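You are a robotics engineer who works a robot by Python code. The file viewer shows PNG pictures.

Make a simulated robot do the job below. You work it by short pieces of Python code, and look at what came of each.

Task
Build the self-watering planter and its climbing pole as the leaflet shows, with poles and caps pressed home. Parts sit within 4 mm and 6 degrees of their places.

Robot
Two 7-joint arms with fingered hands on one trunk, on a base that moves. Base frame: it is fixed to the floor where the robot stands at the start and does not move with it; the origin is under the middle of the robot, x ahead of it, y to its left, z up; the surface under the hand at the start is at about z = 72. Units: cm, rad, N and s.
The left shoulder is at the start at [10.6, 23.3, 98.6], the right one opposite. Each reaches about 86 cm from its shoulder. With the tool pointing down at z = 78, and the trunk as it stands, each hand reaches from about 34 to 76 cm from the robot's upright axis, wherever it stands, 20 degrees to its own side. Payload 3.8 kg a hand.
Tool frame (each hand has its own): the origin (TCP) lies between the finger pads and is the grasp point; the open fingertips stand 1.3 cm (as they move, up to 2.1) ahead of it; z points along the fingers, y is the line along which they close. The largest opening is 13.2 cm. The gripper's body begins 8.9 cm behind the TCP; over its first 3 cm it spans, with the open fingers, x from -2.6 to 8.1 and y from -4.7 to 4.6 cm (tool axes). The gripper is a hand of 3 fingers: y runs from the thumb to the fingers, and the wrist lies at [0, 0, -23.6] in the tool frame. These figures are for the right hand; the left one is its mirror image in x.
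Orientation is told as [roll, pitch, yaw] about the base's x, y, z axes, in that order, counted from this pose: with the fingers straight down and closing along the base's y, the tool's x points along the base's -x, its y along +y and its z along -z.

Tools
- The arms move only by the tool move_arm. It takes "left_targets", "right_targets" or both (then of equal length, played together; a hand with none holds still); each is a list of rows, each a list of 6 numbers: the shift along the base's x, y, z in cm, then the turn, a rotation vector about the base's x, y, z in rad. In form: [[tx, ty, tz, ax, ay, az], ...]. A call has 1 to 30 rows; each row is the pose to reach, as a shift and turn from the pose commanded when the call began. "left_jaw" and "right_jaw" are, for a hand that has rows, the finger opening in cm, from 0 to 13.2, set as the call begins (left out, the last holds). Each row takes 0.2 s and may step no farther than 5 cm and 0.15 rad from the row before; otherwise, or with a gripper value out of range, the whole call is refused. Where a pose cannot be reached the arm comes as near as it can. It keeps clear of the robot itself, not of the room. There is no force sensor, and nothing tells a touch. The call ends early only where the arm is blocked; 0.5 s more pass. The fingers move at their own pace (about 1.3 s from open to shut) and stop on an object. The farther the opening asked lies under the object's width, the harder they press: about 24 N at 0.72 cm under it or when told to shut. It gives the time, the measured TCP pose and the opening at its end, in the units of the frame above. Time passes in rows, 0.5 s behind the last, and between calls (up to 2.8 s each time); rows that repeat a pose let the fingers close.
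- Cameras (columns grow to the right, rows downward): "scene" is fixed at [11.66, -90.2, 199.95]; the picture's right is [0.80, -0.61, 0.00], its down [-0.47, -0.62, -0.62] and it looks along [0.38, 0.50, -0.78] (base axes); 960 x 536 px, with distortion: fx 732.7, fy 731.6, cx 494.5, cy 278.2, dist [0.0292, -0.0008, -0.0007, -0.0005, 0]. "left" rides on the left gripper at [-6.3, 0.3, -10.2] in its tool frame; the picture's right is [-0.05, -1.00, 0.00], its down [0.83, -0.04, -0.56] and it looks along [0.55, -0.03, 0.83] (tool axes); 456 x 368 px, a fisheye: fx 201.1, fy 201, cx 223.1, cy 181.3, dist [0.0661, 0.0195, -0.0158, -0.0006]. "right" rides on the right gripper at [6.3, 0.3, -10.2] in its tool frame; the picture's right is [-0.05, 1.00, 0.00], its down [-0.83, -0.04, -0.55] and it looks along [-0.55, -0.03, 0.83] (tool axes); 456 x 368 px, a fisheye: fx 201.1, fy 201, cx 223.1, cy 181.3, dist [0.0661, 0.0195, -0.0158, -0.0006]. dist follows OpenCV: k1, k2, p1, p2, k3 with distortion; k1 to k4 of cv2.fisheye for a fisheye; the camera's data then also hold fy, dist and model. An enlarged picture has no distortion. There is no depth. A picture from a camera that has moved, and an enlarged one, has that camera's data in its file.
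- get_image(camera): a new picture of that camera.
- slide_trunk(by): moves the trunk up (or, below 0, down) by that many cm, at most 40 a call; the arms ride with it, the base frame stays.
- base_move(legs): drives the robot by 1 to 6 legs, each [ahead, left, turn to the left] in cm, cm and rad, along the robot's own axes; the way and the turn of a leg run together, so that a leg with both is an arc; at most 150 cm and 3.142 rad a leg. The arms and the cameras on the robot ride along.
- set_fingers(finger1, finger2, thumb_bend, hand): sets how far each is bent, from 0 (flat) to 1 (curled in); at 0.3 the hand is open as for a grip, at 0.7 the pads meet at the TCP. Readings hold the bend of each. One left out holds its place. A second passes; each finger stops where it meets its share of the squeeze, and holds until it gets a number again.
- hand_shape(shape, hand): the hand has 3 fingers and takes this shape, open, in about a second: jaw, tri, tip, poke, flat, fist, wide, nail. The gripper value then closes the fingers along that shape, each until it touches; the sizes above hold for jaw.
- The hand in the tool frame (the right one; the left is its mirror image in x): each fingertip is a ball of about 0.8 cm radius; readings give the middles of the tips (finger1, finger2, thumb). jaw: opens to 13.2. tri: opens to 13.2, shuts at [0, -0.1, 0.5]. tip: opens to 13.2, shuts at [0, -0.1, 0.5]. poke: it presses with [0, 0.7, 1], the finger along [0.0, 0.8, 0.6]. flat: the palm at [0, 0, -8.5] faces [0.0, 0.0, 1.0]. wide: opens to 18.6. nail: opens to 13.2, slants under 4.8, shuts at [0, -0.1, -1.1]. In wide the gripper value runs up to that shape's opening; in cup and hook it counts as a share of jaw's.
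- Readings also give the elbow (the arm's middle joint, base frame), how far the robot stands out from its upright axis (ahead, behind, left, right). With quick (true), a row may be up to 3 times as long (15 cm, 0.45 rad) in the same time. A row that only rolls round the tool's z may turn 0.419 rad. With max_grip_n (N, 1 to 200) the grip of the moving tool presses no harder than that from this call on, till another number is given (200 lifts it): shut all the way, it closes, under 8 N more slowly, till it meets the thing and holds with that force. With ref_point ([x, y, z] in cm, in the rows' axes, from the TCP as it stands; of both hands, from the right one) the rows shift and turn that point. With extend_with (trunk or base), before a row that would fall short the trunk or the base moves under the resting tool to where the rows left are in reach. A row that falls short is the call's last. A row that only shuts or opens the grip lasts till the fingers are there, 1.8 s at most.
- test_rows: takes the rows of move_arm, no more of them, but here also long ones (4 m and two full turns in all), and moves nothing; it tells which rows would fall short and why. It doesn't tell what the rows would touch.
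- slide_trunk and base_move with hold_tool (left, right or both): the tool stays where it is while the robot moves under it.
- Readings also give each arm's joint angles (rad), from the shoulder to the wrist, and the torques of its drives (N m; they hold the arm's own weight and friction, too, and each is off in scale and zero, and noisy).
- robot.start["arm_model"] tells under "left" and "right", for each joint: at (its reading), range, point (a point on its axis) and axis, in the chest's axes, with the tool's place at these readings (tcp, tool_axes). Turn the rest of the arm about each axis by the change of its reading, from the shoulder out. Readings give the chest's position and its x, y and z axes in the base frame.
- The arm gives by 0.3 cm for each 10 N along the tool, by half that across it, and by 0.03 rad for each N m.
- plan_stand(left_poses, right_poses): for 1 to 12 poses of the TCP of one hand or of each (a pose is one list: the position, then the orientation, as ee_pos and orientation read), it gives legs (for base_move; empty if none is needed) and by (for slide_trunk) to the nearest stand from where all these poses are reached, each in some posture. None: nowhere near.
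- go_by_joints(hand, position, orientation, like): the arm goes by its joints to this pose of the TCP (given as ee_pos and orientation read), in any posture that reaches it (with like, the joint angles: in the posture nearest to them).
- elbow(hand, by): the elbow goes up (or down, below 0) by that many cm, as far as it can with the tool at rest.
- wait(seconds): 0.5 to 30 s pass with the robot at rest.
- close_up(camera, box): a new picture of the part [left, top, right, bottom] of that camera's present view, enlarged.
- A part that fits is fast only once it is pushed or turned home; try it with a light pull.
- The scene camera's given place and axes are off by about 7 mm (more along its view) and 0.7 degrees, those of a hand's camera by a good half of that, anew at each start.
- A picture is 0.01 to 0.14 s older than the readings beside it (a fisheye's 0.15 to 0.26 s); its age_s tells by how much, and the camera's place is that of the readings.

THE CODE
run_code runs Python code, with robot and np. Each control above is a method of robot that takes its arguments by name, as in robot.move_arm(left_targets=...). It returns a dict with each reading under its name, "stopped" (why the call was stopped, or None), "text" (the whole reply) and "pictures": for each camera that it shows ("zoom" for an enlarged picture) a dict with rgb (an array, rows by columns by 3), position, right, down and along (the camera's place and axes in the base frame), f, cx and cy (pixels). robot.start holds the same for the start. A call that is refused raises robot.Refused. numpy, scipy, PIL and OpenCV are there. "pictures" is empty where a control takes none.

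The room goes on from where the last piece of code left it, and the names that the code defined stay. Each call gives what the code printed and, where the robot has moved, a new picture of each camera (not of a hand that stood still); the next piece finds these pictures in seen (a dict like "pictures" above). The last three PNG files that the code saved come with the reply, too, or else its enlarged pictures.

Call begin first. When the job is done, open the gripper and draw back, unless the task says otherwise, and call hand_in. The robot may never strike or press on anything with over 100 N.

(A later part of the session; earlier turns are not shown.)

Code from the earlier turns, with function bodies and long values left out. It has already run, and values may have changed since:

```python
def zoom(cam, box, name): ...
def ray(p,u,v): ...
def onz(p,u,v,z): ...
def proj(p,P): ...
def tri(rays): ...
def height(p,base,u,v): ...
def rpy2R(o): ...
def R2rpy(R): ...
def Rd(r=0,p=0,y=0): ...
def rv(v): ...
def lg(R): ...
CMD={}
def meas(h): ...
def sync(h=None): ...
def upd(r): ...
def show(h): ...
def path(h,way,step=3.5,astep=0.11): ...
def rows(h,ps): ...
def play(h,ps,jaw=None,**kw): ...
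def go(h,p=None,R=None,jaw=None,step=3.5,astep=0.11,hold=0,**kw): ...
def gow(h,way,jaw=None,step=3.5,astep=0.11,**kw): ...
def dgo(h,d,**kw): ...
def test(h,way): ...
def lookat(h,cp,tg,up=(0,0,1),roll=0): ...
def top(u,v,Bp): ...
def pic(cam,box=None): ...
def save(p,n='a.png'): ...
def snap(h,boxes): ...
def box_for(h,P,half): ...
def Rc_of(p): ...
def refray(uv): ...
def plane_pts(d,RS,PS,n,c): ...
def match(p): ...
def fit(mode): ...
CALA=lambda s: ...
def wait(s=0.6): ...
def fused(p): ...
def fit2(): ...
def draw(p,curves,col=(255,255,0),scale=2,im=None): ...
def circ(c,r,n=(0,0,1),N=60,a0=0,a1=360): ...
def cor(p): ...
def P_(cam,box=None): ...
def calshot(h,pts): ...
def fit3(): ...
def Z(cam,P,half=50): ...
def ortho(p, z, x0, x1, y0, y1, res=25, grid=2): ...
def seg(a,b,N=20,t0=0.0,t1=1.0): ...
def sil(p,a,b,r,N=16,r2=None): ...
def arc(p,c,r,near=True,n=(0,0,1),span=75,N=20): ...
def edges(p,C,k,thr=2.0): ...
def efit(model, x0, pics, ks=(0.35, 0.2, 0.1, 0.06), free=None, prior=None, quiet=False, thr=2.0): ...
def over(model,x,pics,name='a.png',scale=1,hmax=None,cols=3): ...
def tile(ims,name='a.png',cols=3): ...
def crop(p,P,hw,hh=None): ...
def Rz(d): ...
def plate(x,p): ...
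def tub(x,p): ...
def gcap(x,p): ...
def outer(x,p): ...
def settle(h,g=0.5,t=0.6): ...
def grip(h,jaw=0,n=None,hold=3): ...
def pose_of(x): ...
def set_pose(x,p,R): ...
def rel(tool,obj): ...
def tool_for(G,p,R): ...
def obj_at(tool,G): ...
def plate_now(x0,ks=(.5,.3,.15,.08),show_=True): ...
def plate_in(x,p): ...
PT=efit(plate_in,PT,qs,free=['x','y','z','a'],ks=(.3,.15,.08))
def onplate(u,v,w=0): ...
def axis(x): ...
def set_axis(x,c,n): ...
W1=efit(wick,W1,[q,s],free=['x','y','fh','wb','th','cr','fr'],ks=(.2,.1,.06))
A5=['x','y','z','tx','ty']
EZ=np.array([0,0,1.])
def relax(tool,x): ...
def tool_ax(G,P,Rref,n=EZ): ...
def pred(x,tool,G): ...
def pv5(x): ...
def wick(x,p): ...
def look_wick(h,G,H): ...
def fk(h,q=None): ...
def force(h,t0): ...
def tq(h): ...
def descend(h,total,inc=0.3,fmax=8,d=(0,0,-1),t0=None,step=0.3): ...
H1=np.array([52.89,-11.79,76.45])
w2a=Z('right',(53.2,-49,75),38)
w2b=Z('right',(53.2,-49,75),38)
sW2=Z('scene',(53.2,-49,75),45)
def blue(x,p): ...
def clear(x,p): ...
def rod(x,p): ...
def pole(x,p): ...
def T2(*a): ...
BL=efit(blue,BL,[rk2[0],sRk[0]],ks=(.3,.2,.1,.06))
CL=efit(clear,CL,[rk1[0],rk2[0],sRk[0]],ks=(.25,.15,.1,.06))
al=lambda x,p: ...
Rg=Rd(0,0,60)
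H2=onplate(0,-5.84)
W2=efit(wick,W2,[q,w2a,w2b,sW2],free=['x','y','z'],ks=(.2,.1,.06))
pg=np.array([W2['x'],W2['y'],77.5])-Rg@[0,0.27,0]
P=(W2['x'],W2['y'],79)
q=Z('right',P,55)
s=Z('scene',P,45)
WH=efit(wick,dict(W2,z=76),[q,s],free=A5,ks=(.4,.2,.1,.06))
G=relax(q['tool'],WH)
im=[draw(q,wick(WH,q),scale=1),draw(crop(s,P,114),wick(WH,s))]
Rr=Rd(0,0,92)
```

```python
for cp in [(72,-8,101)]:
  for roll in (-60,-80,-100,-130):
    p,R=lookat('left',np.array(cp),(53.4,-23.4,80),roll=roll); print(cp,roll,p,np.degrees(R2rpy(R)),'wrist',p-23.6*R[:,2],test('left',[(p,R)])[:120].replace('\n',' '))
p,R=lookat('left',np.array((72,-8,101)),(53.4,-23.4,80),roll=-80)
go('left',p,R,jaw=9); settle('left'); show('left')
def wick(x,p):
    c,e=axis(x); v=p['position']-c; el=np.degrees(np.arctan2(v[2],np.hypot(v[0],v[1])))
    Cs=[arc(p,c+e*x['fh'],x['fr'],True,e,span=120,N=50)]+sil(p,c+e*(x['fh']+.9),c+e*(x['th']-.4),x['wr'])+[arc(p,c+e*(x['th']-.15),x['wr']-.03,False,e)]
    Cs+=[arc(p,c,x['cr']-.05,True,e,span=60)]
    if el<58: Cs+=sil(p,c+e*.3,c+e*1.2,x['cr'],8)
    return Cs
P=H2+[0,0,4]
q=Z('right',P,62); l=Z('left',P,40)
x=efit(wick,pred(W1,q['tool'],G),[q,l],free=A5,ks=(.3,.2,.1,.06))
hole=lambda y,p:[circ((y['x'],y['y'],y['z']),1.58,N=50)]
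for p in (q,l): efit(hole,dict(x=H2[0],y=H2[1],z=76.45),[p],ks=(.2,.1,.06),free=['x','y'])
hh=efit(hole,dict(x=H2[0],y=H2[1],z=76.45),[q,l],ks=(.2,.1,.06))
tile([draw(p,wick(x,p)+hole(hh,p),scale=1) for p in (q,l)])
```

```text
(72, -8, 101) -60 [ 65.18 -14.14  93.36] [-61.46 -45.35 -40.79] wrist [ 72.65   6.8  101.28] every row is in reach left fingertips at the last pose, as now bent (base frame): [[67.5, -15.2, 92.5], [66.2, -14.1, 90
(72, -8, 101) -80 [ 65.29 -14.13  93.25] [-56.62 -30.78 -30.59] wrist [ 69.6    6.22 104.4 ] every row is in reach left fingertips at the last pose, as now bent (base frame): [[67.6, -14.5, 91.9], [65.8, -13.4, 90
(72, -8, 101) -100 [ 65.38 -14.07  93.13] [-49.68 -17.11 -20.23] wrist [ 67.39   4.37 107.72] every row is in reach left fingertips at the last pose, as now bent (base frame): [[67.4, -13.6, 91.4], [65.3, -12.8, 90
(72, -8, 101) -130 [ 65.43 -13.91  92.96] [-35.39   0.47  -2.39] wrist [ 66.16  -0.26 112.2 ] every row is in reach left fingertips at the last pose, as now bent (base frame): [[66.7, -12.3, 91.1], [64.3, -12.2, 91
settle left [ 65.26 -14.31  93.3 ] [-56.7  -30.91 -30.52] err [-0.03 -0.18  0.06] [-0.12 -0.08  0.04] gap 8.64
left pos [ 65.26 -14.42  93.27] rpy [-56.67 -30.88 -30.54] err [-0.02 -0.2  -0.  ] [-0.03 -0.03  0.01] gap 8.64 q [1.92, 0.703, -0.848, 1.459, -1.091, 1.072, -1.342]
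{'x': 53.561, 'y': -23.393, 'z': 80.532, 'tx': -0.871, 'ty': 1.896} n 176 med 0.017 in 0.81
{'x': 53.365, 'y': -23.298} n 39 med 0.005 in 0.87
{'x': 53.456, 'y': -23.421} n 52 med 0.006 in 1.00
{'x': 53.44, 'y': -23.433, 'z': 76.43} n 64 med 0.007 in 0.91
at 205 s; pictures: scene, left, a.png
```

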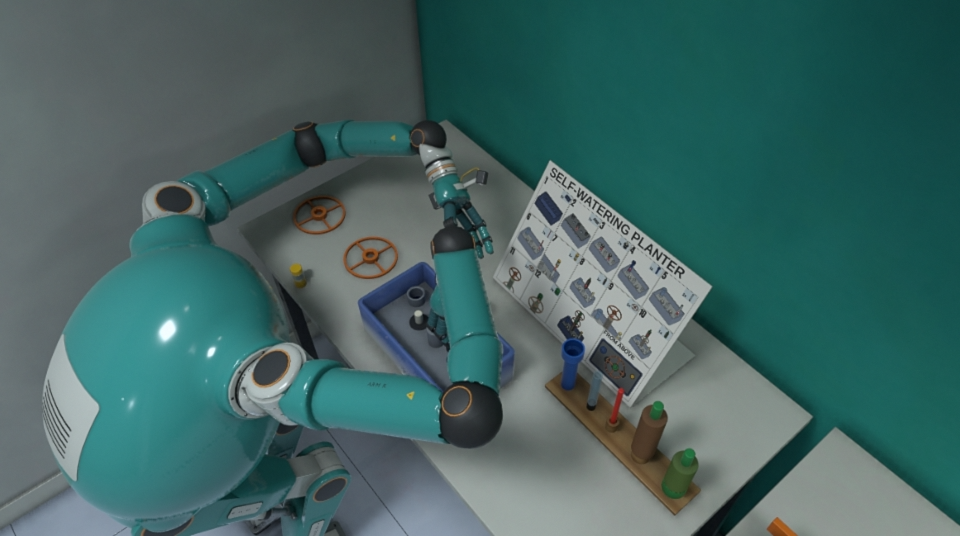

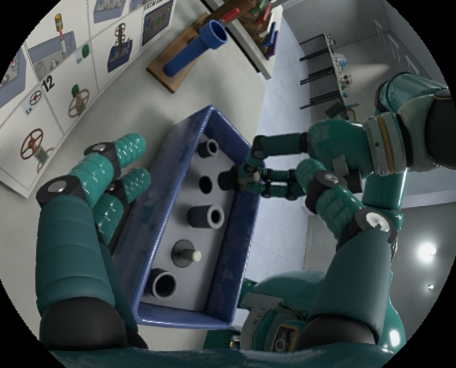

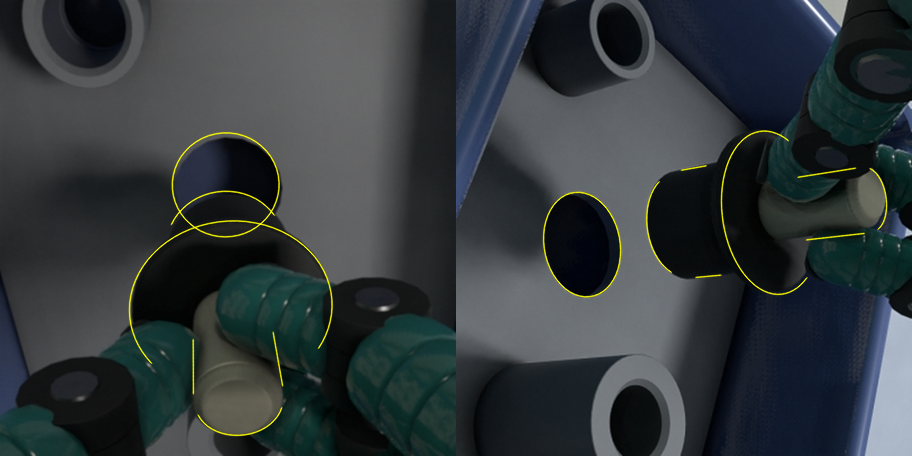

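```python
def reg(p,model,x,ks=(.25,.12,.06),quiet=False):
    y=efit(model,x,[p],free=['x','y','z'],ks=ks,prior=dict(x=.3,y=.3,z=.3),quiet=True)
    d=np.array([y[k]-x[k] for k in 'xyz']); q=dict(p); q['position']=p['position']-d
    if 'tool' in p: q['tool']=(p['tool'][0]-d,p['tool'][1])
    if not quiet: print('reg',p['cam'],d)
    return q
def stat2(x,p):
    C=plate(x,p); return [C[5],C[6],C[10],C[11]]
def look2(G):
    q=reg(Z('right',P,70),stat2,PT); l=reg(Z('left',P,42),stat2,PT)
    x=efit(wick,pred(W1,q['tool'],G),[q,l],free=A5,ks=(.3,.2,.1,.06))
    tile([draw(p,wick(x,p)+stat2(PT,p),scale=1) for p in (q,l)]); return x,q
x,q=look2(G)
def nudge(h,x,target,n=EZ,step=0.5,gain=1.0,**kw):
    # move the held part, measured at x, so that its point is at target and its axis along n
    c,a=axis(x); v=np.cross(a,n); s=np.linalg.norm(v); dR=rv(gain*v/s*np.arcsin(s)) if s>1e-9 else np.eye(3)
    p0,Ra=CMD[h]; return go(h,np.array(target,float)+dR@(p0-c),dR@Ra,step=step,astep=.02,**kw)
H2=onplate(0,-5.84); G=relax(q['tool'],x)
nudge('right',x,H2+[0,0,0.7],step=.8); wait(); P=H2+[0,0,2]
x,q=look2(G); print(H2)
```

```text
reg right [-0.08 -0.01  0.15]
reg left [0.03 0.06 0.06]
{'x': 53.563, 'y': -23.37, 'z': 80.511, 'tx': 0.172, 'ty': 0.626} n 196 med 0.020 in 0.81
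reg right [-0.04 -0.02  0.2 ]
reg left [0.02 0.05 0.07]
{'x': 53.47, 'y': -23.494, 'z': 77.112, 'tx': -0.337, 'ty': 0.463} n 170 med 0.015 in 0.85
[ 53.45 -23.44  76.42]
at 207 s; pictures: scene, right, a.png
```

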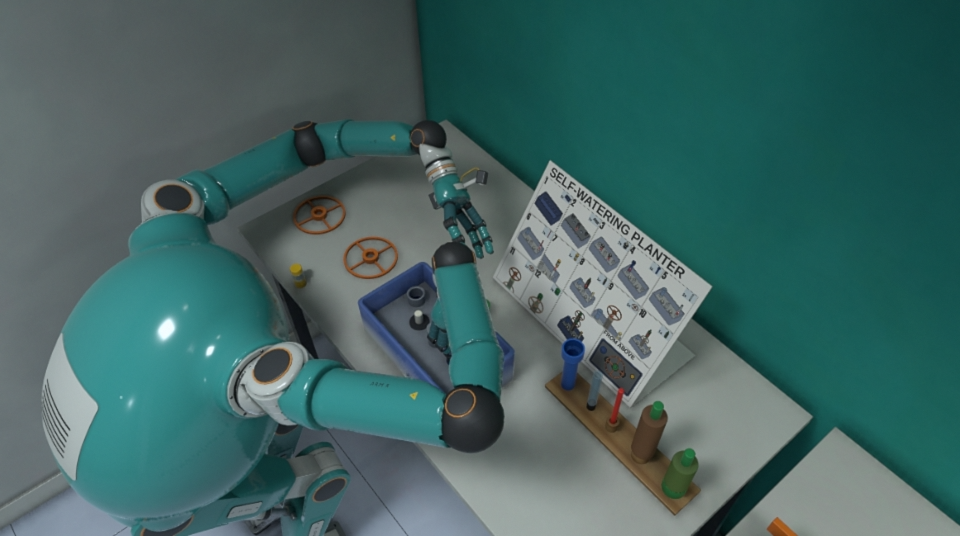

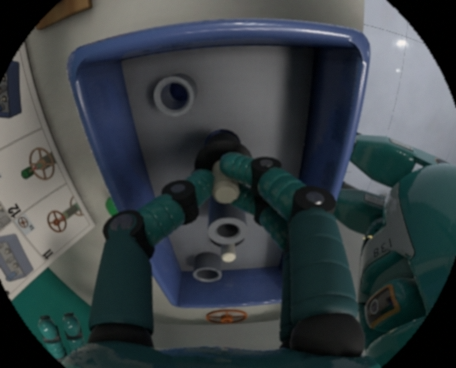

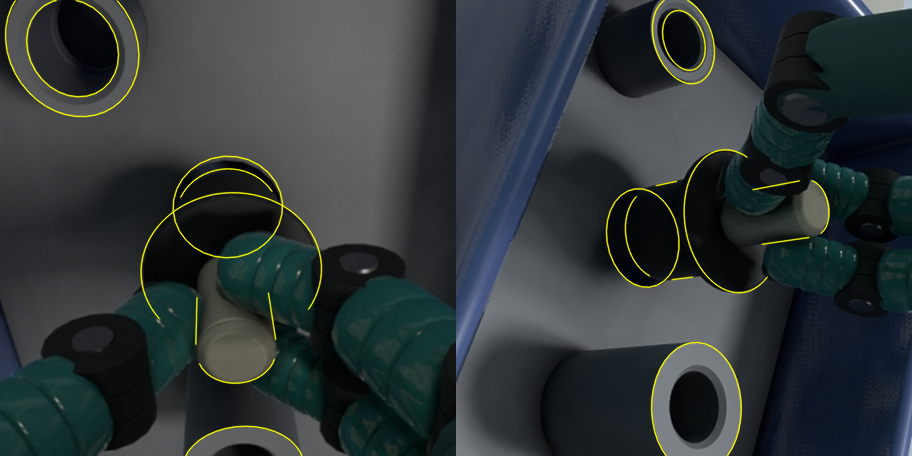

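```python
nudge('right',x,H2+[0,0,0.35],hold=1)
t0=tq('right'); hit=descend('right',2.8,0.4,4,t0=t0)
if not hit:
    hit=descend('right',0.9,0.15,3,t0=t0); wait(); x,q=look2(G)
    if hit and x['z']<73.85:
        go('right',jaw=3.2,hold=3); dgo('right',(0,0,9),step=1.2); c=settle('right')
        x,q=look2(relax(c['tool'],x))
```

```text
0.40 pos [ 53.66 -23.75  81.92] err [-0.08 -0.23  0.18] F [0.1 0.1 1.5] gap 0.44
  0.80 pos [ 53.69 -23.56  81.57] err [-0.05 -0.04  0.23] F [-0.3  0.3  0.1] gap 0.42
  1.20 pos [ 53.89 -23.68  81.13] err [ 0.15 -0.16  0.19] F [0.3 0.1 0.4] gap 0.42
  1.60 pos [ 53.8  -23.75  80.64] err [ 0.06 -0.23  0.1 ] F [-0.   0.1  0.8] gap 0.42
  2.00 pos [ 53.77 -23.7   80.34] err [ 0.03 -0.18  0.2 ] F [-0.2  0.5  0.9] gap 0.42
  2.40 pos [ 53.81 -23.61  79.79] err [ 0.07 -0.09  0.05] F [-0.2 -0.1  1.2] gap 0.42
  2.80 pos [ 53.85 -23.79  79.51] err [ 0.11 -0.27  0.17] F [ 0.3 -0.1  0.9] gap 0.42
  0.15 pos [ 54.   -23.64  79.34] err [ 0.26 -0.12  0.15] F [ 0.8  0.1 -0.8] gap 0.42
  0.30 pos [ 53.79 -23.73  79.17] err [ 0.05 -0.21  0.13] F [0.3 0.2 0.9] gap 0.42
  0.45 pos [ 53.79 -23.71  79.15] err [ 0.05 -0.19  0.26] F [0.6 0.9 0.7] gap 0.42
  0.60 pos [ 53.79 -23.71  79.12] err [ 0.05 -0.19  0.38] F [0.7 0.4 3.8] gap 0.46
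reg right [-0.05  0.04 -0.31]
reg left [0.   0.02 0.02]
{'x': 53.509, 'y': -23.785, 'z': 74.029, 'tx': -1.802, 'ty': 1.797} n 141 med 0.015 in 0.78
at 215 s; pictures: scene, right, a.png
```

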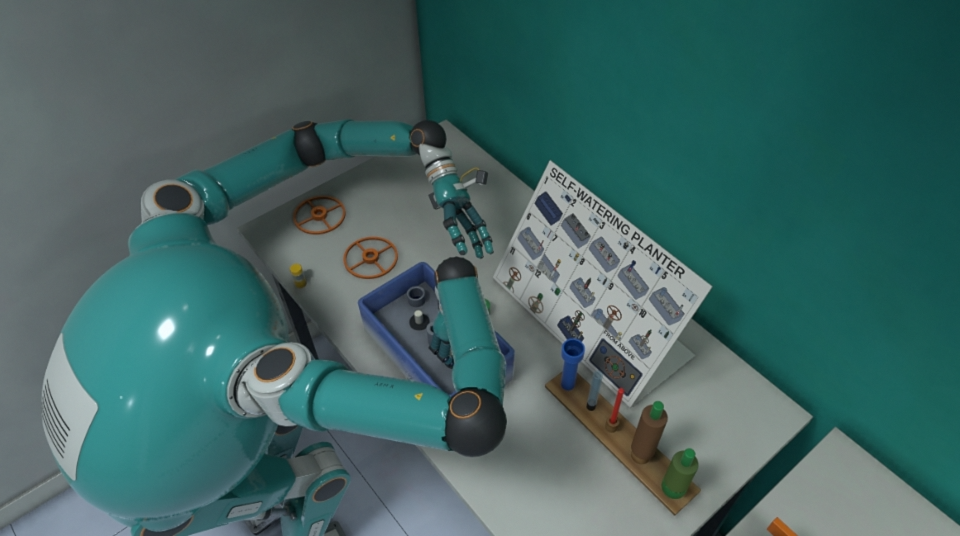

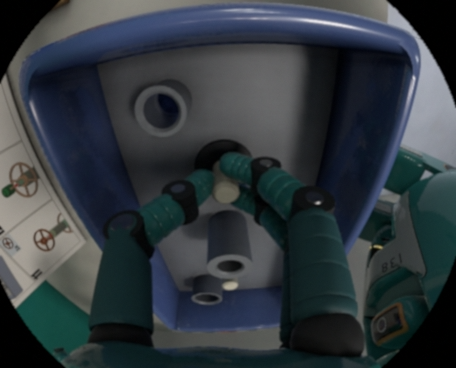

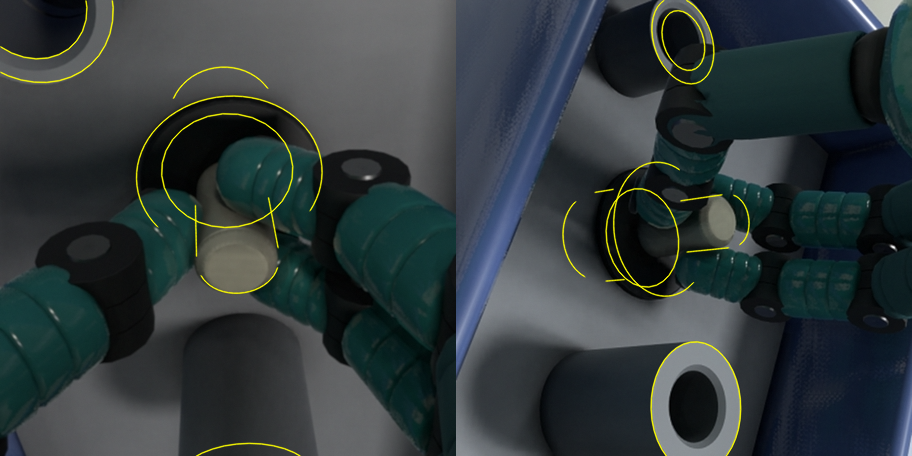

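```python
go('right',jaw=3.2,hold=3); dgo('right',(0,0,11),step=1.2); c=settle('right')
l=Z('left',(53,-18,78),62); q=Z('right',(53,-21,77),62)
for H in (H1,H2):
    x=efit(wick,dict(W1,x=H[0],y=H[1],z=73.6),[l],free=['x','y','z'],ks=(.2,.1,.06))
tile([l,q])
```

```text
settle right [ 53.76 -23.56  89.84] [ 1.38 -1.93 92.53] err [ 0.03 -0.04  0.09] [-0.03 -0.4   0.54] gap 3.16
{'x': 52.891, 'y': -11.707, 'z': 73.433} n 119 med 0.016 in 0.81
{'x': 53.421, 'y': -23.594, 'z': 73.513} n 113 med 0.011 in 0.83
at 220 s; pictures: scene, right, a.png
```

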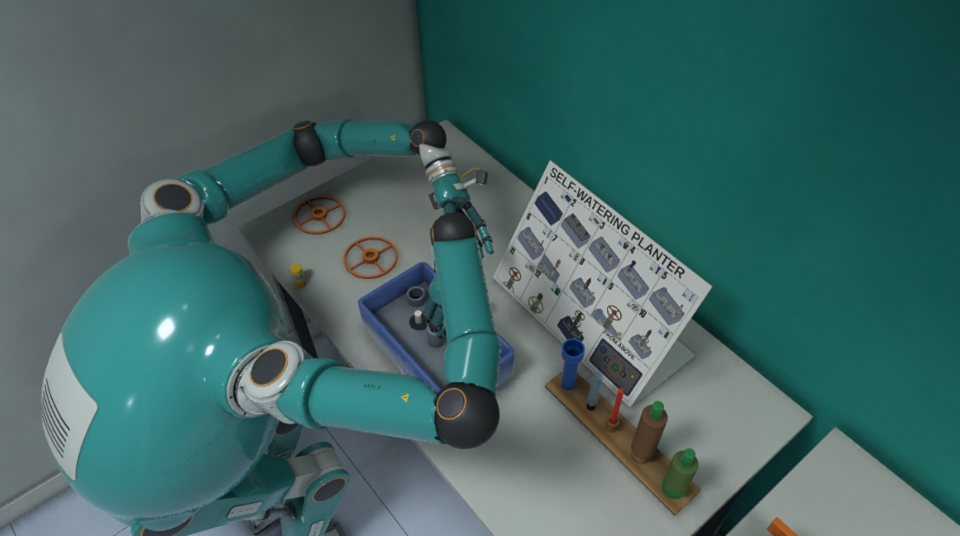

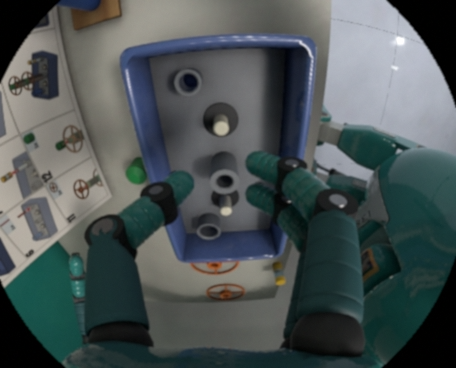

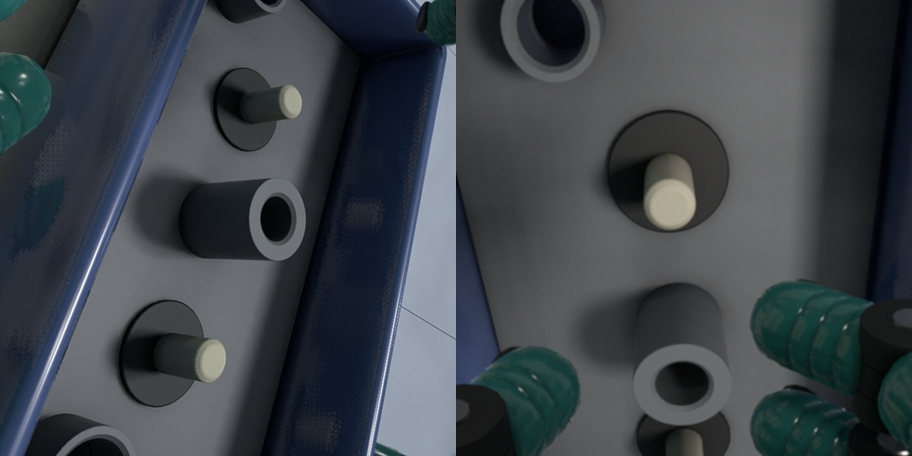

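```python
SB=onplate(PT['bx'],PT['by'],PT['bh']); SS=onplate(PT['sx'],PT['sy'],PT['sh']); SC=onplate(0,0,PT['ch']); print(SB,SS,SC)
p,R=lookat('left',np.array((78,6,100)),SB+[0,0,2],roll=-130); print(p,np.degrees(R2rpy(R)),test('left',[(p,R)])[:200])
go('left',p,R); settle('left')
Rg=Rd(0,0,90); pg=np.array([BL['x'],BL['y'],85.6])-Rg@[0,0.12,0]
print(test('right',[((56,-28,95),Rg),(pg+[0,0,7],Rg),(pg,Rg),(pg+[0,0,12],Rg),(SB+[0,0,18],Rg),(SB+[0,0,5],Rg)]))
gow('right',[((56,-28,95),Rg),(pg+[0,0,7],Rg)],jaw=6.5); settle('right')
go('right',pg+[0,0,3],Rg,step=1.5); settle('right'); show('right')
q=Z('right',(BL['x'],BL['y'],82),60)
b=efit(blue,BL,[q],free=['x','y'],ks=(.2,.1,.06))
tile([draw(q,blue(b,q),scale=1)])
```

```text
[55.67 -6.66 79.08] [ 56.63 -28.23  79.03] [ 53.2  -17.61  80.96]
[69.96  1.03 92.7 ] [-38.49   3.9  -12.59] every row is in reach
left fingertips at the last pose, as now bent (base frame): [[71.7, 4.6, 88.9], [69.4, 5.2, 89.0], [69.2, -3.3, 95.7]]
settle left [69.95  1.19 92.7 ] [-38.6    4.05 -12.58] err [-0.01  0.17 -0.  ] [-0.07  0.16  0.01] gap 8.64
every row is in reach
right fingertips at the last pose, as now bent (base frame): [[53.3, -8.0, 83.6], [53.3, -5.6, 83.6], [58.2, -6.8, 83.7]]
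settle right [ 69.29 -39.83  92.68] [-0.   -0.12 89.96] err [ 0.14 -0.04  0.08] [ 0.12 -0.   -0.04] gap 6.4
settle right [ 69.15 -39.83  88.58] [-0.02 -0.12 89.93] err [-0.   -0.04 -0.02] [ 0.12 -0.02 -0.07] gap 6.4
right pos [ 69.22 -39.81  88.61] rpy [ 0.06 -0.17 89.9 ] err [ 0.06 -0.    0.02] [ 0.11  0.07 -0.07] gap 6.4 q [2.306, 1.524, -1.518, 1.41, 1.831, -1.693, -2.747]
{'x': 69.03, 'y': -39.844} n 199 med 0.008 in 1.00
at 227 s; pictures: scene, right, left, a.png
```

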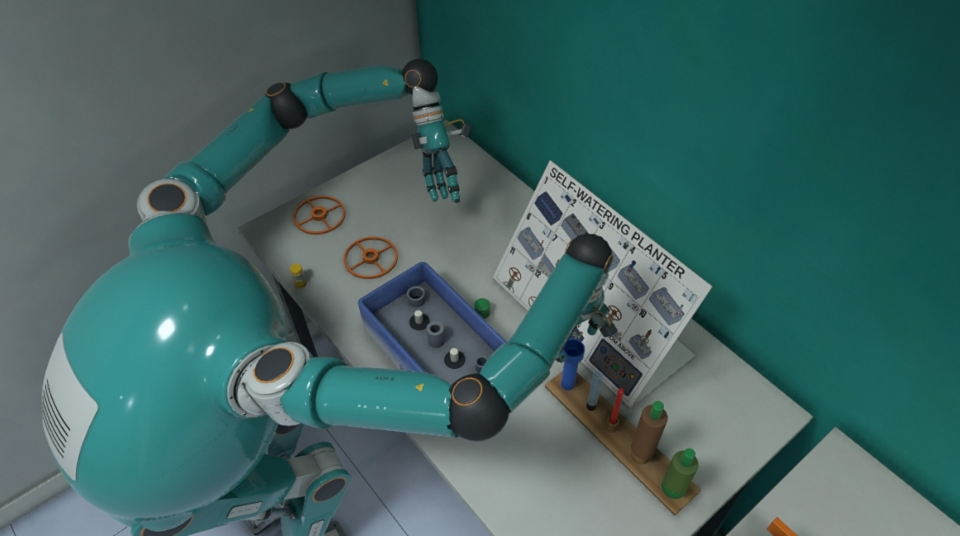

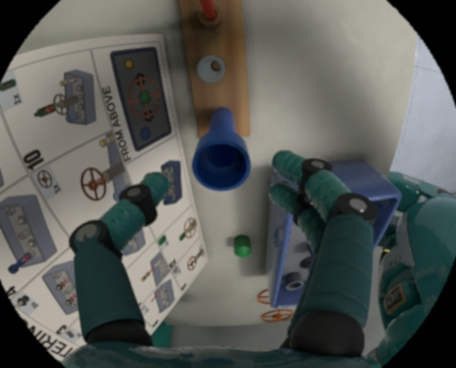

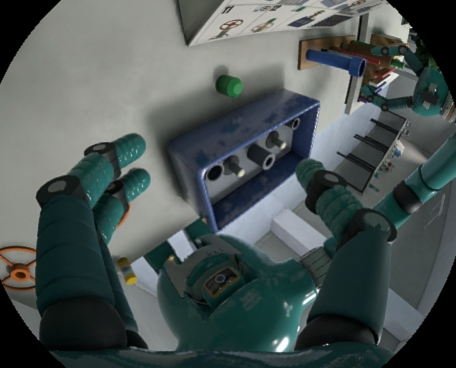

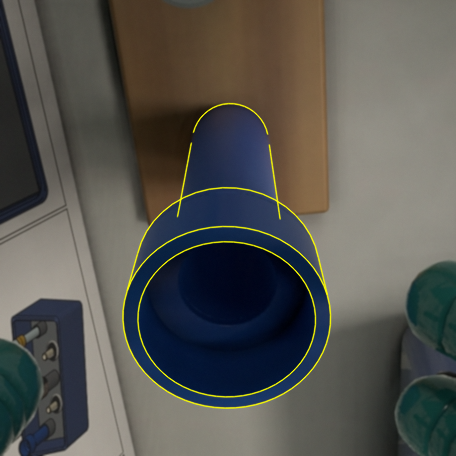

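```python
pg=np.array([69.03,-39.81,85.6])-Rg@[0,0.14,0]
go('right',pg,Rg,step=1); settle('right')
grip('right',0,n=16)
t0=tq('right'); descend('right',2.0,1.0,10,d=(0,0,1),t0=t0,step=.4)
dgo('right',(0,0,4),step=0.7); c=settle('right')
q=Z('right',(69,-39.8,87),62); l=Z('left',(69,-39.8,84),40); s=Z('scene',(69,-39.8,82),55)
BL.update(tx=0,ty=0)
x=efit(blue,dict(BL,z=BL['z']+6),[q,l],free=A5,ks=(.4,.2,.1,.06)); G=relax(q['tool'],x); print(G)
tile([draw(p,blue(x,p),scale=1) for p in (q,l,crop(s,(69,-39.8,81),228))])
```

```text
settle right [ 69.02 -39.82  85.57] [ 0.03 -0.12 89.95] err [-0.15 -0.01 -0.03] [ 0.12  0.03 -0.05] gap 6.4
grip 3.39 [[1.21, 2.51, 0.55], [-1.17, 2.59, 0.45], [-0.02, -2.48, 0.36]] [0.6, 0.59, 0.6]
  1.00 pos [ 69.11 -39.9   86.63] err [ 0.01 -0.09  0.05] F [0.1 0.6 0.3] gap 3.39
  2.00 pos [ 69.19 -39.82  87.71] err [ 0.09 -0.01  0.13] F [ 0.  -0.2  0.5] gap 3.39
settle right [ 69.02 -39.87  91.64] [ 0.03 -0.12 89.95] err [-0.08 -0.06  0.05] [ 0.06  0.02 -0.03] gap 3.39
{'x': 69.322, 'y': -39.796, 'z': 79.273, 'tx': -1.726, 'ty': 0.182} n 289 med 0.028 in 0.58
(array([-0.05, -0.31, 12.36]), array([-0.01,  0.03, -1.  ]))
at 235 s; pictures: scene, right, a.png
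```

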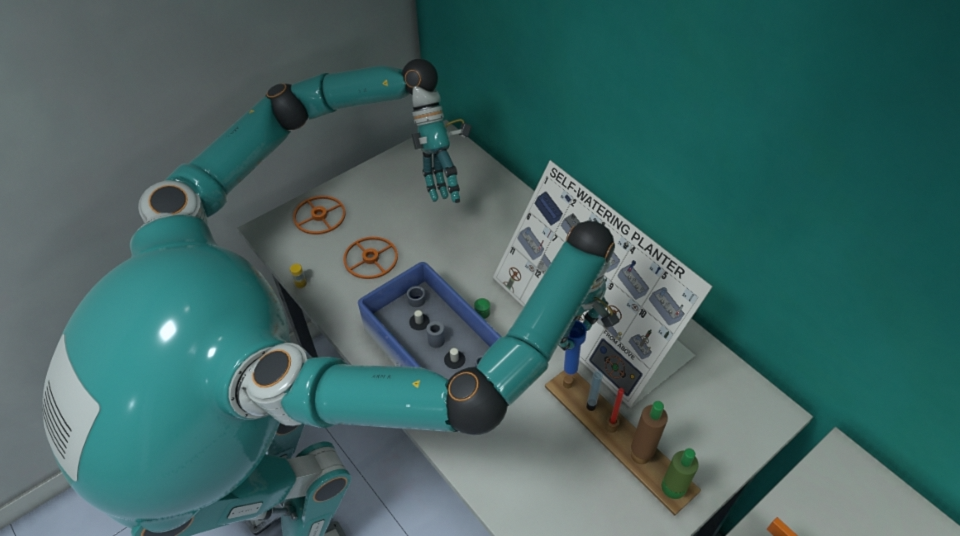

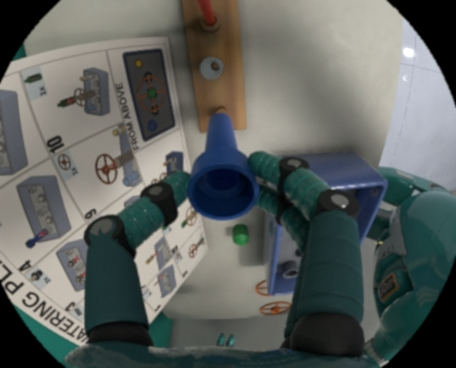

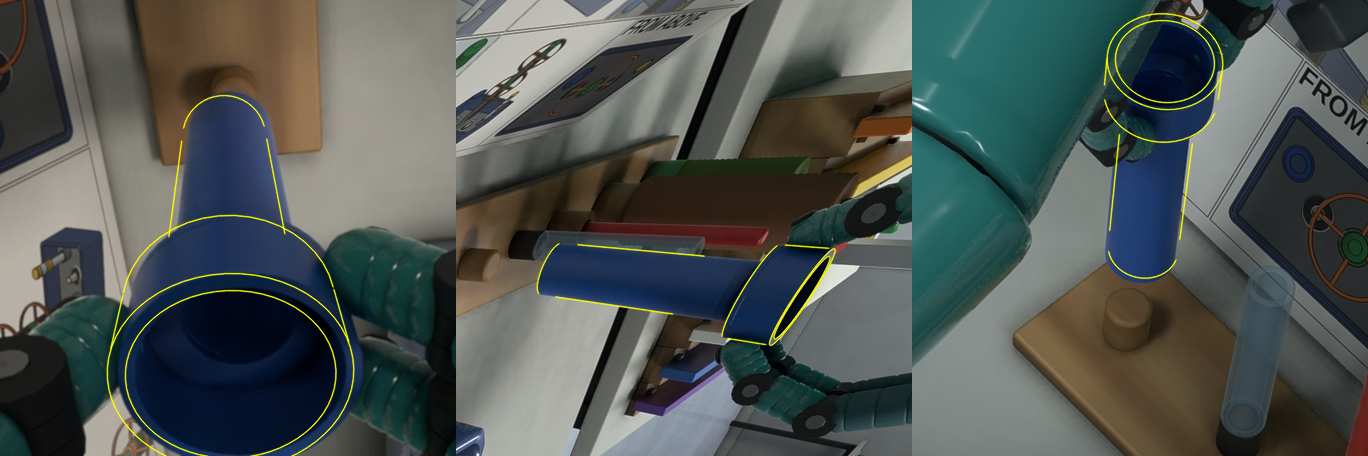

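```python
x=efit(blue,x,[q],free=A5,ks=(.3,.2,.1,.06)); G=relax(q['tool'],x); print(G)
Rr=Rd(0,0,80)
gow('right',[tool_ax(G,(68,-39,85),Rg),tool_ax(G,(58,-20,85),Rr),tool_ax(G,SB+[0,0,5.5],Rr)],step=2.5); settle('right')
go('right',*tool_ax(G,SB+[0,0,2.0],Rr),step=1.2); c=settle('right'); show('right')
def statB(x,p):
    C=plate(x,p); return [C[8],C[9],C[6]]
def lookB(G,z=84):
    P=np.array([SB[0],SB[1],z])
    q=Z('right',P+[0,0,3],70); l=reg(Z('left',P,58),statB,PT); s=reg(Z('scene',P,50),statB,PT)
    x0=pred(BL,q['tool'],G); print('pred',pv5(x0))
    x=efit(blue,x0,[l,s],free=A5,ks=(.3,.2,.1,.06)); efit(blue,x0,[q],free=A5,ks=(.3,.2,.1,.06))
    tile([draw(p,blue(x,p)+statB(PT,p),scale=1) for p in (q,l,crop(s,P,228))]); return x,q
x,q=lookB(G)
```

```text
{'x': 69.115, 'y': -39.904, 'z': 79.239, 'tx': -1.553, 'ty': 0.551} n 187 med 0.005 in 0.98
(array([ 0.06, -0.1 , 12.39]), array([-0.01,  0.03, -1.  ]))
settle right [55.79 -6.69 96.73] [ 1.79 -0.43 79.95] err [-0.09  0.09 -0.24] [-0.21  0.24 -0.04] gap 3.31
settle right [55.96 -6.76 93.51] [ 1.75 -0.48 80.06] err [0.07 0.03 0.03] [-0.16  0.19  0.07] gap 3.31
right pos [56.05 -6.78 93.59] rpy [ 1.78 -0.46 80.1 ] err [ 0.13 -0.01  0.1 ] [-0.1   0.13  0.08] gap 3.31 q [2.627, 1.056, -1.492, 1.866, 2.124, -1.595, -1.602]
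reg left [0.14 0.13 0.14]
reg scene [-0.07  0.   -0.01]
pred [55.7  -6.67 81.12  0.19  0.17]
{'x': 55.655, 'y': -6.829, 'z': 81.045, 'tx': 0.857, 'ty': 0.924} n 321 med 0.014 in 0.78
{'x': 55.585, 'y': -6.71, 'z': 81.106, 'tx': 0.813, 'ty': 0.384} n 190 med 0.006 in 0.99
at 241 s; pictures: scene, right, a.png
```

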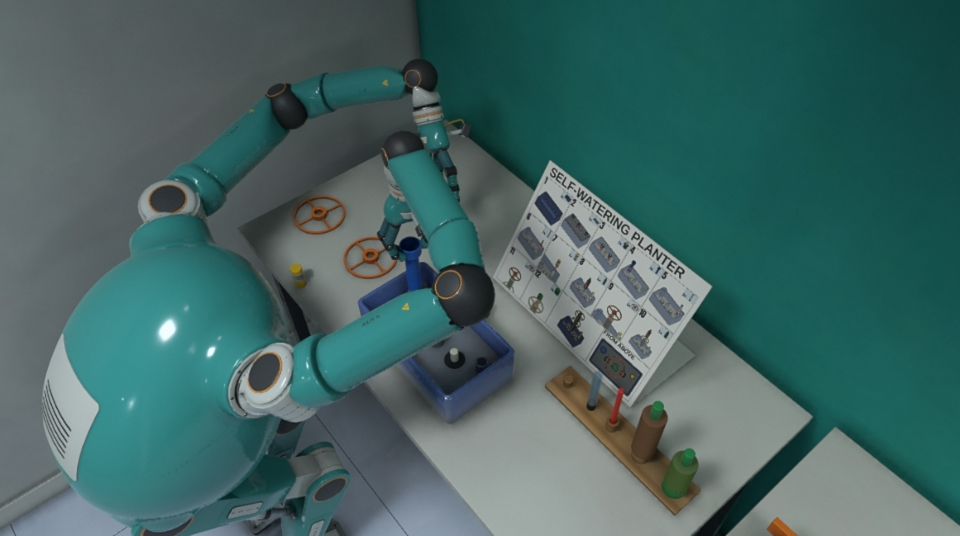

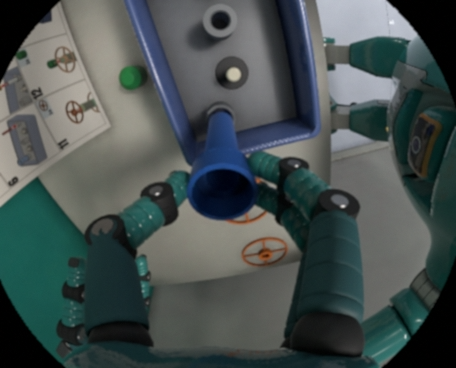

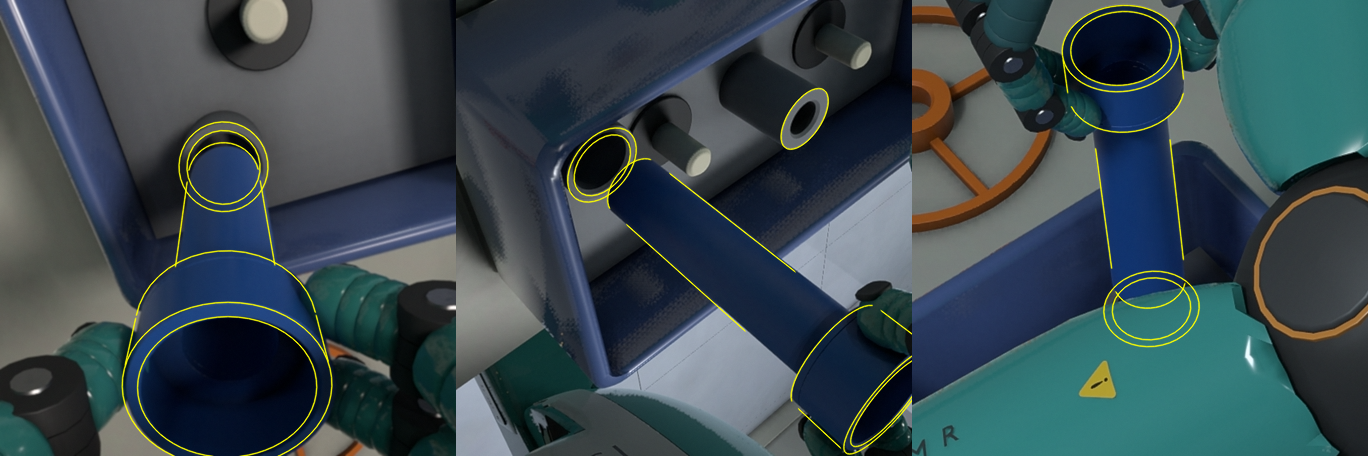

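```python
x.update(x=55.62,y=-6.77,z=81.07,tx=.8,ty=.6); G=relax(q['tool'],x)
nudge('right',x,SB+[0,0,0.5],hold=1)
t0=tq('right'); hit=descend('right',3.2,0.4,4,t0=t0)
wait(); l=Z('left',SB+[0,0,2],45); q=Z('right',SB+[0,0,5],70); tile([q,l]); print(pv5(pred(BL,q['tool'],G)))
```

```text
0.40 pos [55.95 -6.89 91.71] err [ 0.15 -0.1   0.11] F [0.4 0.2 0.9] gap 3.31
  0.80 pos [56.02 -6.86 91.21] err [ 0.22 -0.07  0.01] F [0.4 0.4 0.3] gap 3.31
  1.20 pos [55.85 -7.01 90.89] err [ 0.05 -0.22  0.09] F [ 0.9  0.2 -2.1] gap 3.31
  1.60 pos [55.84 -7.02 90.56] err [ 0.04 -0.23  0.16] F [ 0.6 -0.1  0.6] gap 3.31
  2.00 pos [55.99 -6.91 90.11] err [ 0.19 -0.12  0.11] F [-0.   0.2 -1.3] gap 3.31
  2.40 pos [55.86 -6.89 89.68] err [ 0.06 -0.1   0.08] F [0.7 0.3 0.2] gap 3.31
  2.80 pos [55.97 -6.9  89.35] err [ 0.17 -0.11  0.15] F [ 1.1 -0.2  1.1] gap 3.31
  3.20 pos [55.86 -7.02 88.96] err [ 0.06 -0.23  0.16] F [1.  0.6 0.3] gap 3.31
[55.73 -6.83 76.5  -0.29  0.15]
at 249 s; pictures: scene, right, a.png
```

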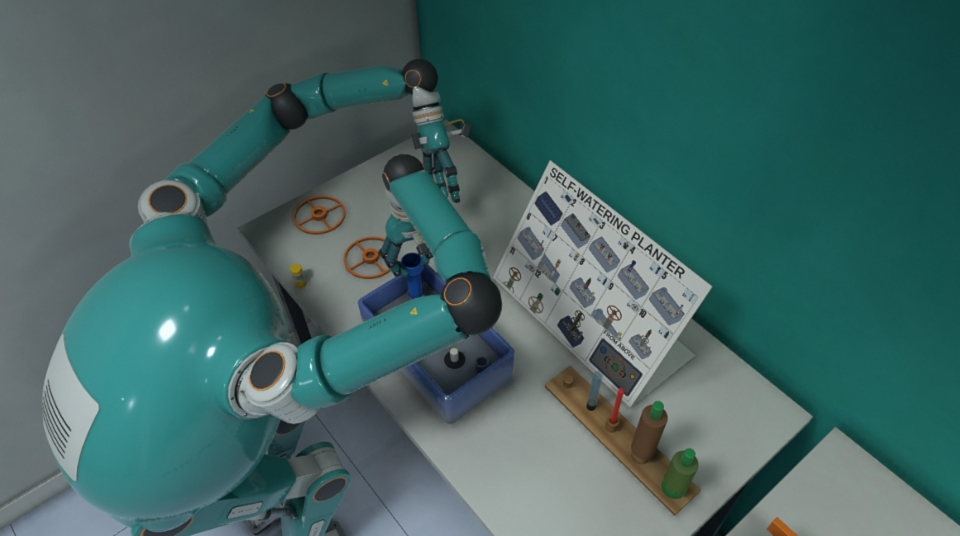

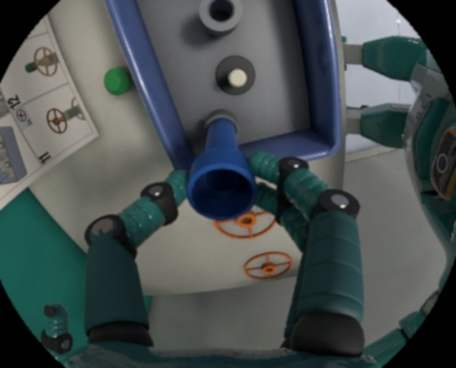

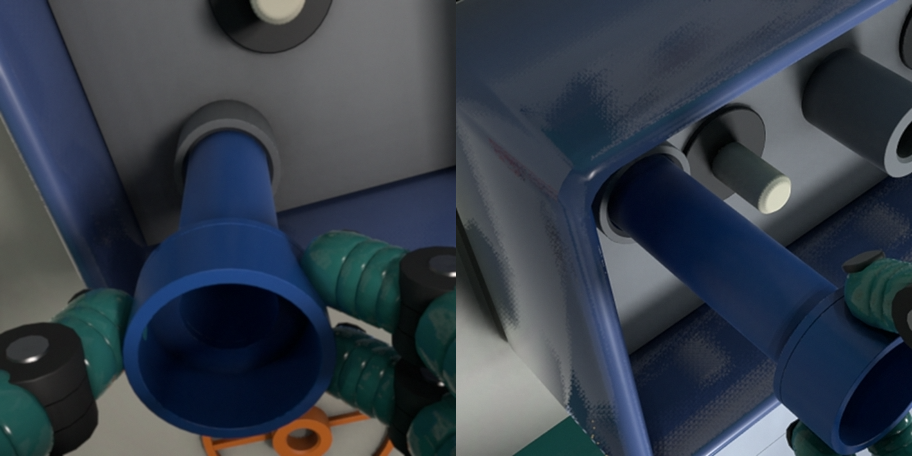

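```python
dgo('right',(-0.03,0.08,-0.3),hold=1)
hit=descend('right',2.8,0.7,4,t0=t0)
if not hit: hit=descend('right',1.6,0.2,4,t0=t0)
wait(); l=Z('left',SB+[0,0,2],45); q=Z('right',SB+[0,0,5],70); tile([q,l]); print(hit,pv5(pred(BL,q['tool'],G)))
```

```text
0.70 pos [55.91 -6.83 87.93] err [ 0.14 -0.12  0.13] F [0.9 0.2 0.8] gap 3.31
  1.40 pos [55.89 -6.97 87.21] err [ 0.12 -0.26  0.11] F [ 0.7  0.2 -1. ] gap 3.31
  2.10 pos [55.86 -6.85 86.59] err [ 0.09 -0.14  0.19] F [0.6 0.1 0.2] gap 3.31
  2.80 pos [55.69 -6.85 85.75] err [-0.08 -0.14  0.05] F [ 1.2 -0.   0.1] gap 3.31
  0.20 pos [55.86 -6.91 85.68] err [ 0.09 -0.2   0.18] F [1.1 0.1 4. ] gap 3.32
  0.40 pos [55.84 -6.87 85.65] err [ 0.07 -0.16  0.35] F [1.4 0.4 4.5] gap 3.35
True [55.64 -6.68 73.19 -0.26  0.18]
at 255 s; pictures: scene, right, a.png
```

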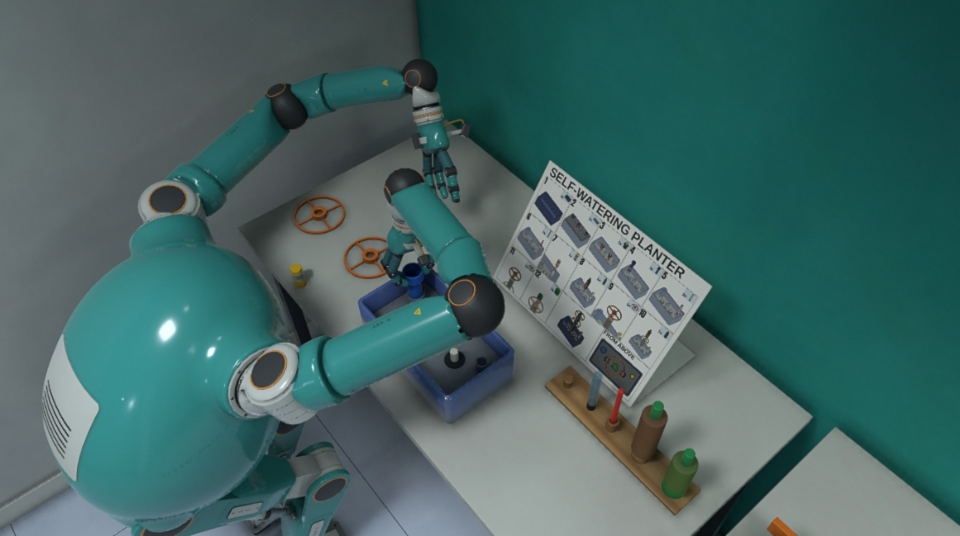

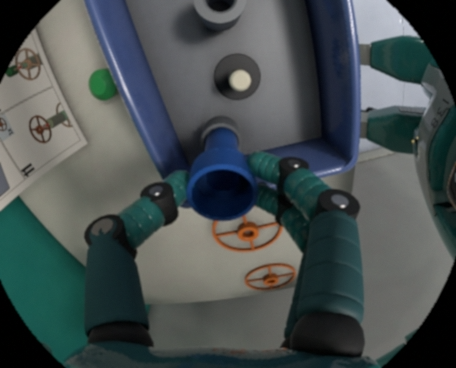

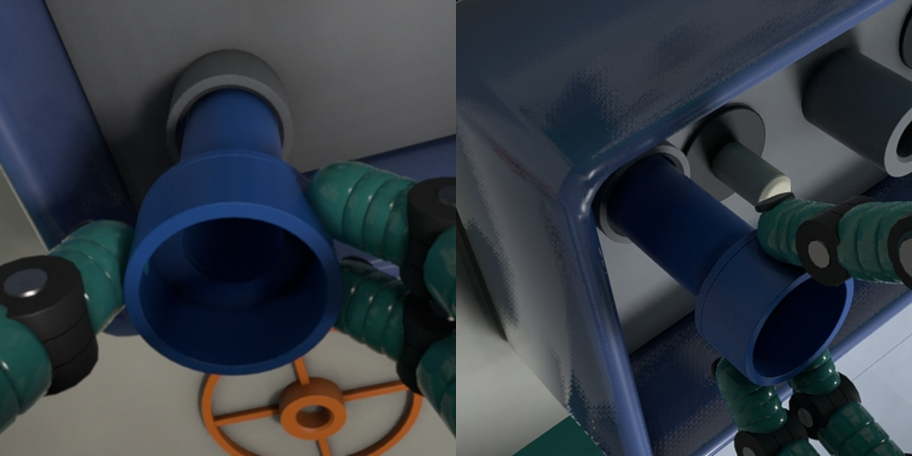

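```python
descend('right',0.4,0.2,10,t0=t0)
dgo('right',(0,0,0.5),step=.3)
go('right',jaw=6.5,hold=3); dgo('right',(0,0,5),step=1.2); c=settle('right')
q=Z('right',SB+[0,0,5],62); l=Z('left',SB+[0,0,3],45)
x=efit(blue,dict(BL,x=SB[0],y=SB[1],z=73.1),[q,l],free=A5,ks=(.3,.2,.1,.06))
tile([draw(p,blue(x,p),scale=1) for p in (q,l)])
```

```text
0.20 pos [55.8  -6.83 85.64] err [ 0.03 -0.12  0.54] F [ 1.  -0.5 10.6] gap 3.38
settle right [55.77 -6.81 90.65] [ 0.79 -1.09 79.97] err [ 0.01 -0.11  0.05] [-0.25 -0.15 -0.07] gap 6.5
{'x': 55.649, 'y': -6.654, 'z': 73.277, 'tx': -0.028, 'ty': 0.2} n 354 med 0.011 in 0.94
at 261 s; pictures: scene, right, a.png
```

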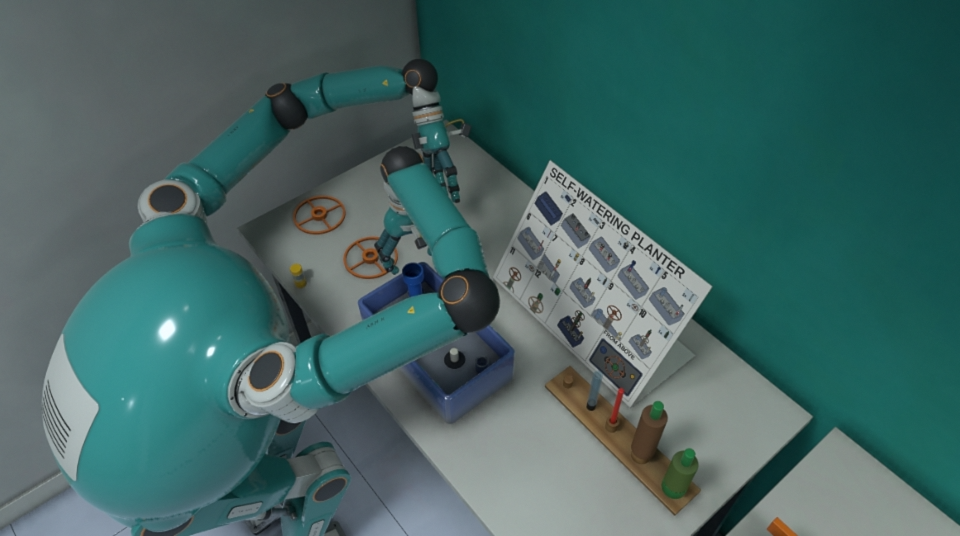

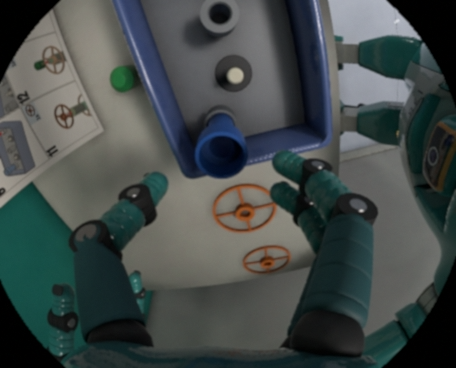

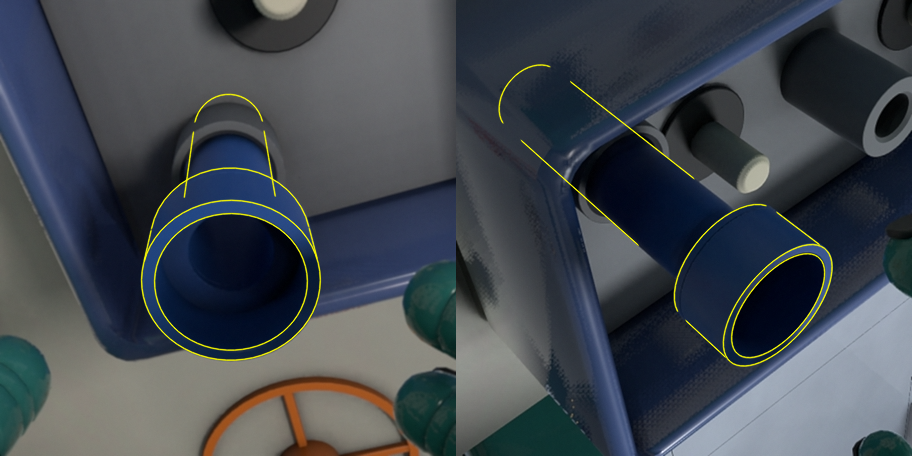

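```python
Rg=Rd(0,0,70); pg=np.array([CL['x'],CL['y'],84.3])-Rg@[0,0.27,0]
print(test('right',[((56,-10,96),Rg),((62,-35,96),Rg),(pg+[0,0,8],Rg),(pg,Rg),(pg+[0,0,12],Rg),(SS+[0,0,18],Rg),(SS+[0,0,5],Rg)]))
gow('right',[((56,-10,96),Rg),((62,-35,96),Rg),(pg+[0,0,8],Rg)],jaw=4.0); settle('right')
p,R=lookat('left',np.array((75,-13,101)),SS+[0,0,3],roll=-90); print(p,np.degrees(R2rpy(R)),test('left',[(p,R)])[:200])
gow('left',[((70,-4,96),None),(p,R)]); settle('left')
go('right',pg+[0,0,3],Rg,step=1.5); settle('right'); show('right')
CL.update(tx=0,ty=0)
q=Z('right',(CL['x'],CL['y'],81),45); l=Z('left',SS,38)
b=efit(clear,CL,[q],free=['x','y'],ks=(.2,.1,.06))
tile([draw(q,clear(b,q),scale=1),draw(l,plate_in(PT,l),scale=1)])
```

```text
every row is in reach
right fingertips at the last pose, as now bent (base frame): [[52.5, -28.1, 83.6], [53.3, -25.8, 83.6], [60.6, -29.7, 83.7]]
settle right [ 69.68 -46.39  92.26] [-0.11  0.01 70.  ] err [ 0.08 -0.02 -0.04] [-0.05 -0.1   0.  ] gap 3.95
[ 68.08 -19.32  93.59] [-55.89 -22.72 -24.5 ] every row is in reach
left fingertips at the last pose, as now bent (base frame): [[71.8, -18.2, 89.8], [69.8, -17.3, 88.8], [65.2, -21.7, 97.4]]
settle left [ 68.03 -19.25  93.65] [-55.73 -22.71 -24.37] err [-0.05  0.07  0.06] [ 0.13 -0.05  0.19] gap 8.64
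settle right [ 69.65 -46.3   87.2 ] [-0.1  -0.04 69.99] err [ 0.05  0.06 -0.1 ] [ 0.01 -0.11 -0.01] gap 3.95
right pos [ 69.77 -46.35  87.13] rpy [-0.17 -0.06 69.96] err [ 0.14 -0.02 -0.12] [-0.01 -0.12 -0.04] gap 3.95 q [2.311, 1.557, -1.606, 1.257, 1.831, -1.66, -2.601]
{'x': 69.306, 'y': -46.322} n 124 med 0.006 in 0.98
at 269 s; pictures: scene, right, left, a.png
```

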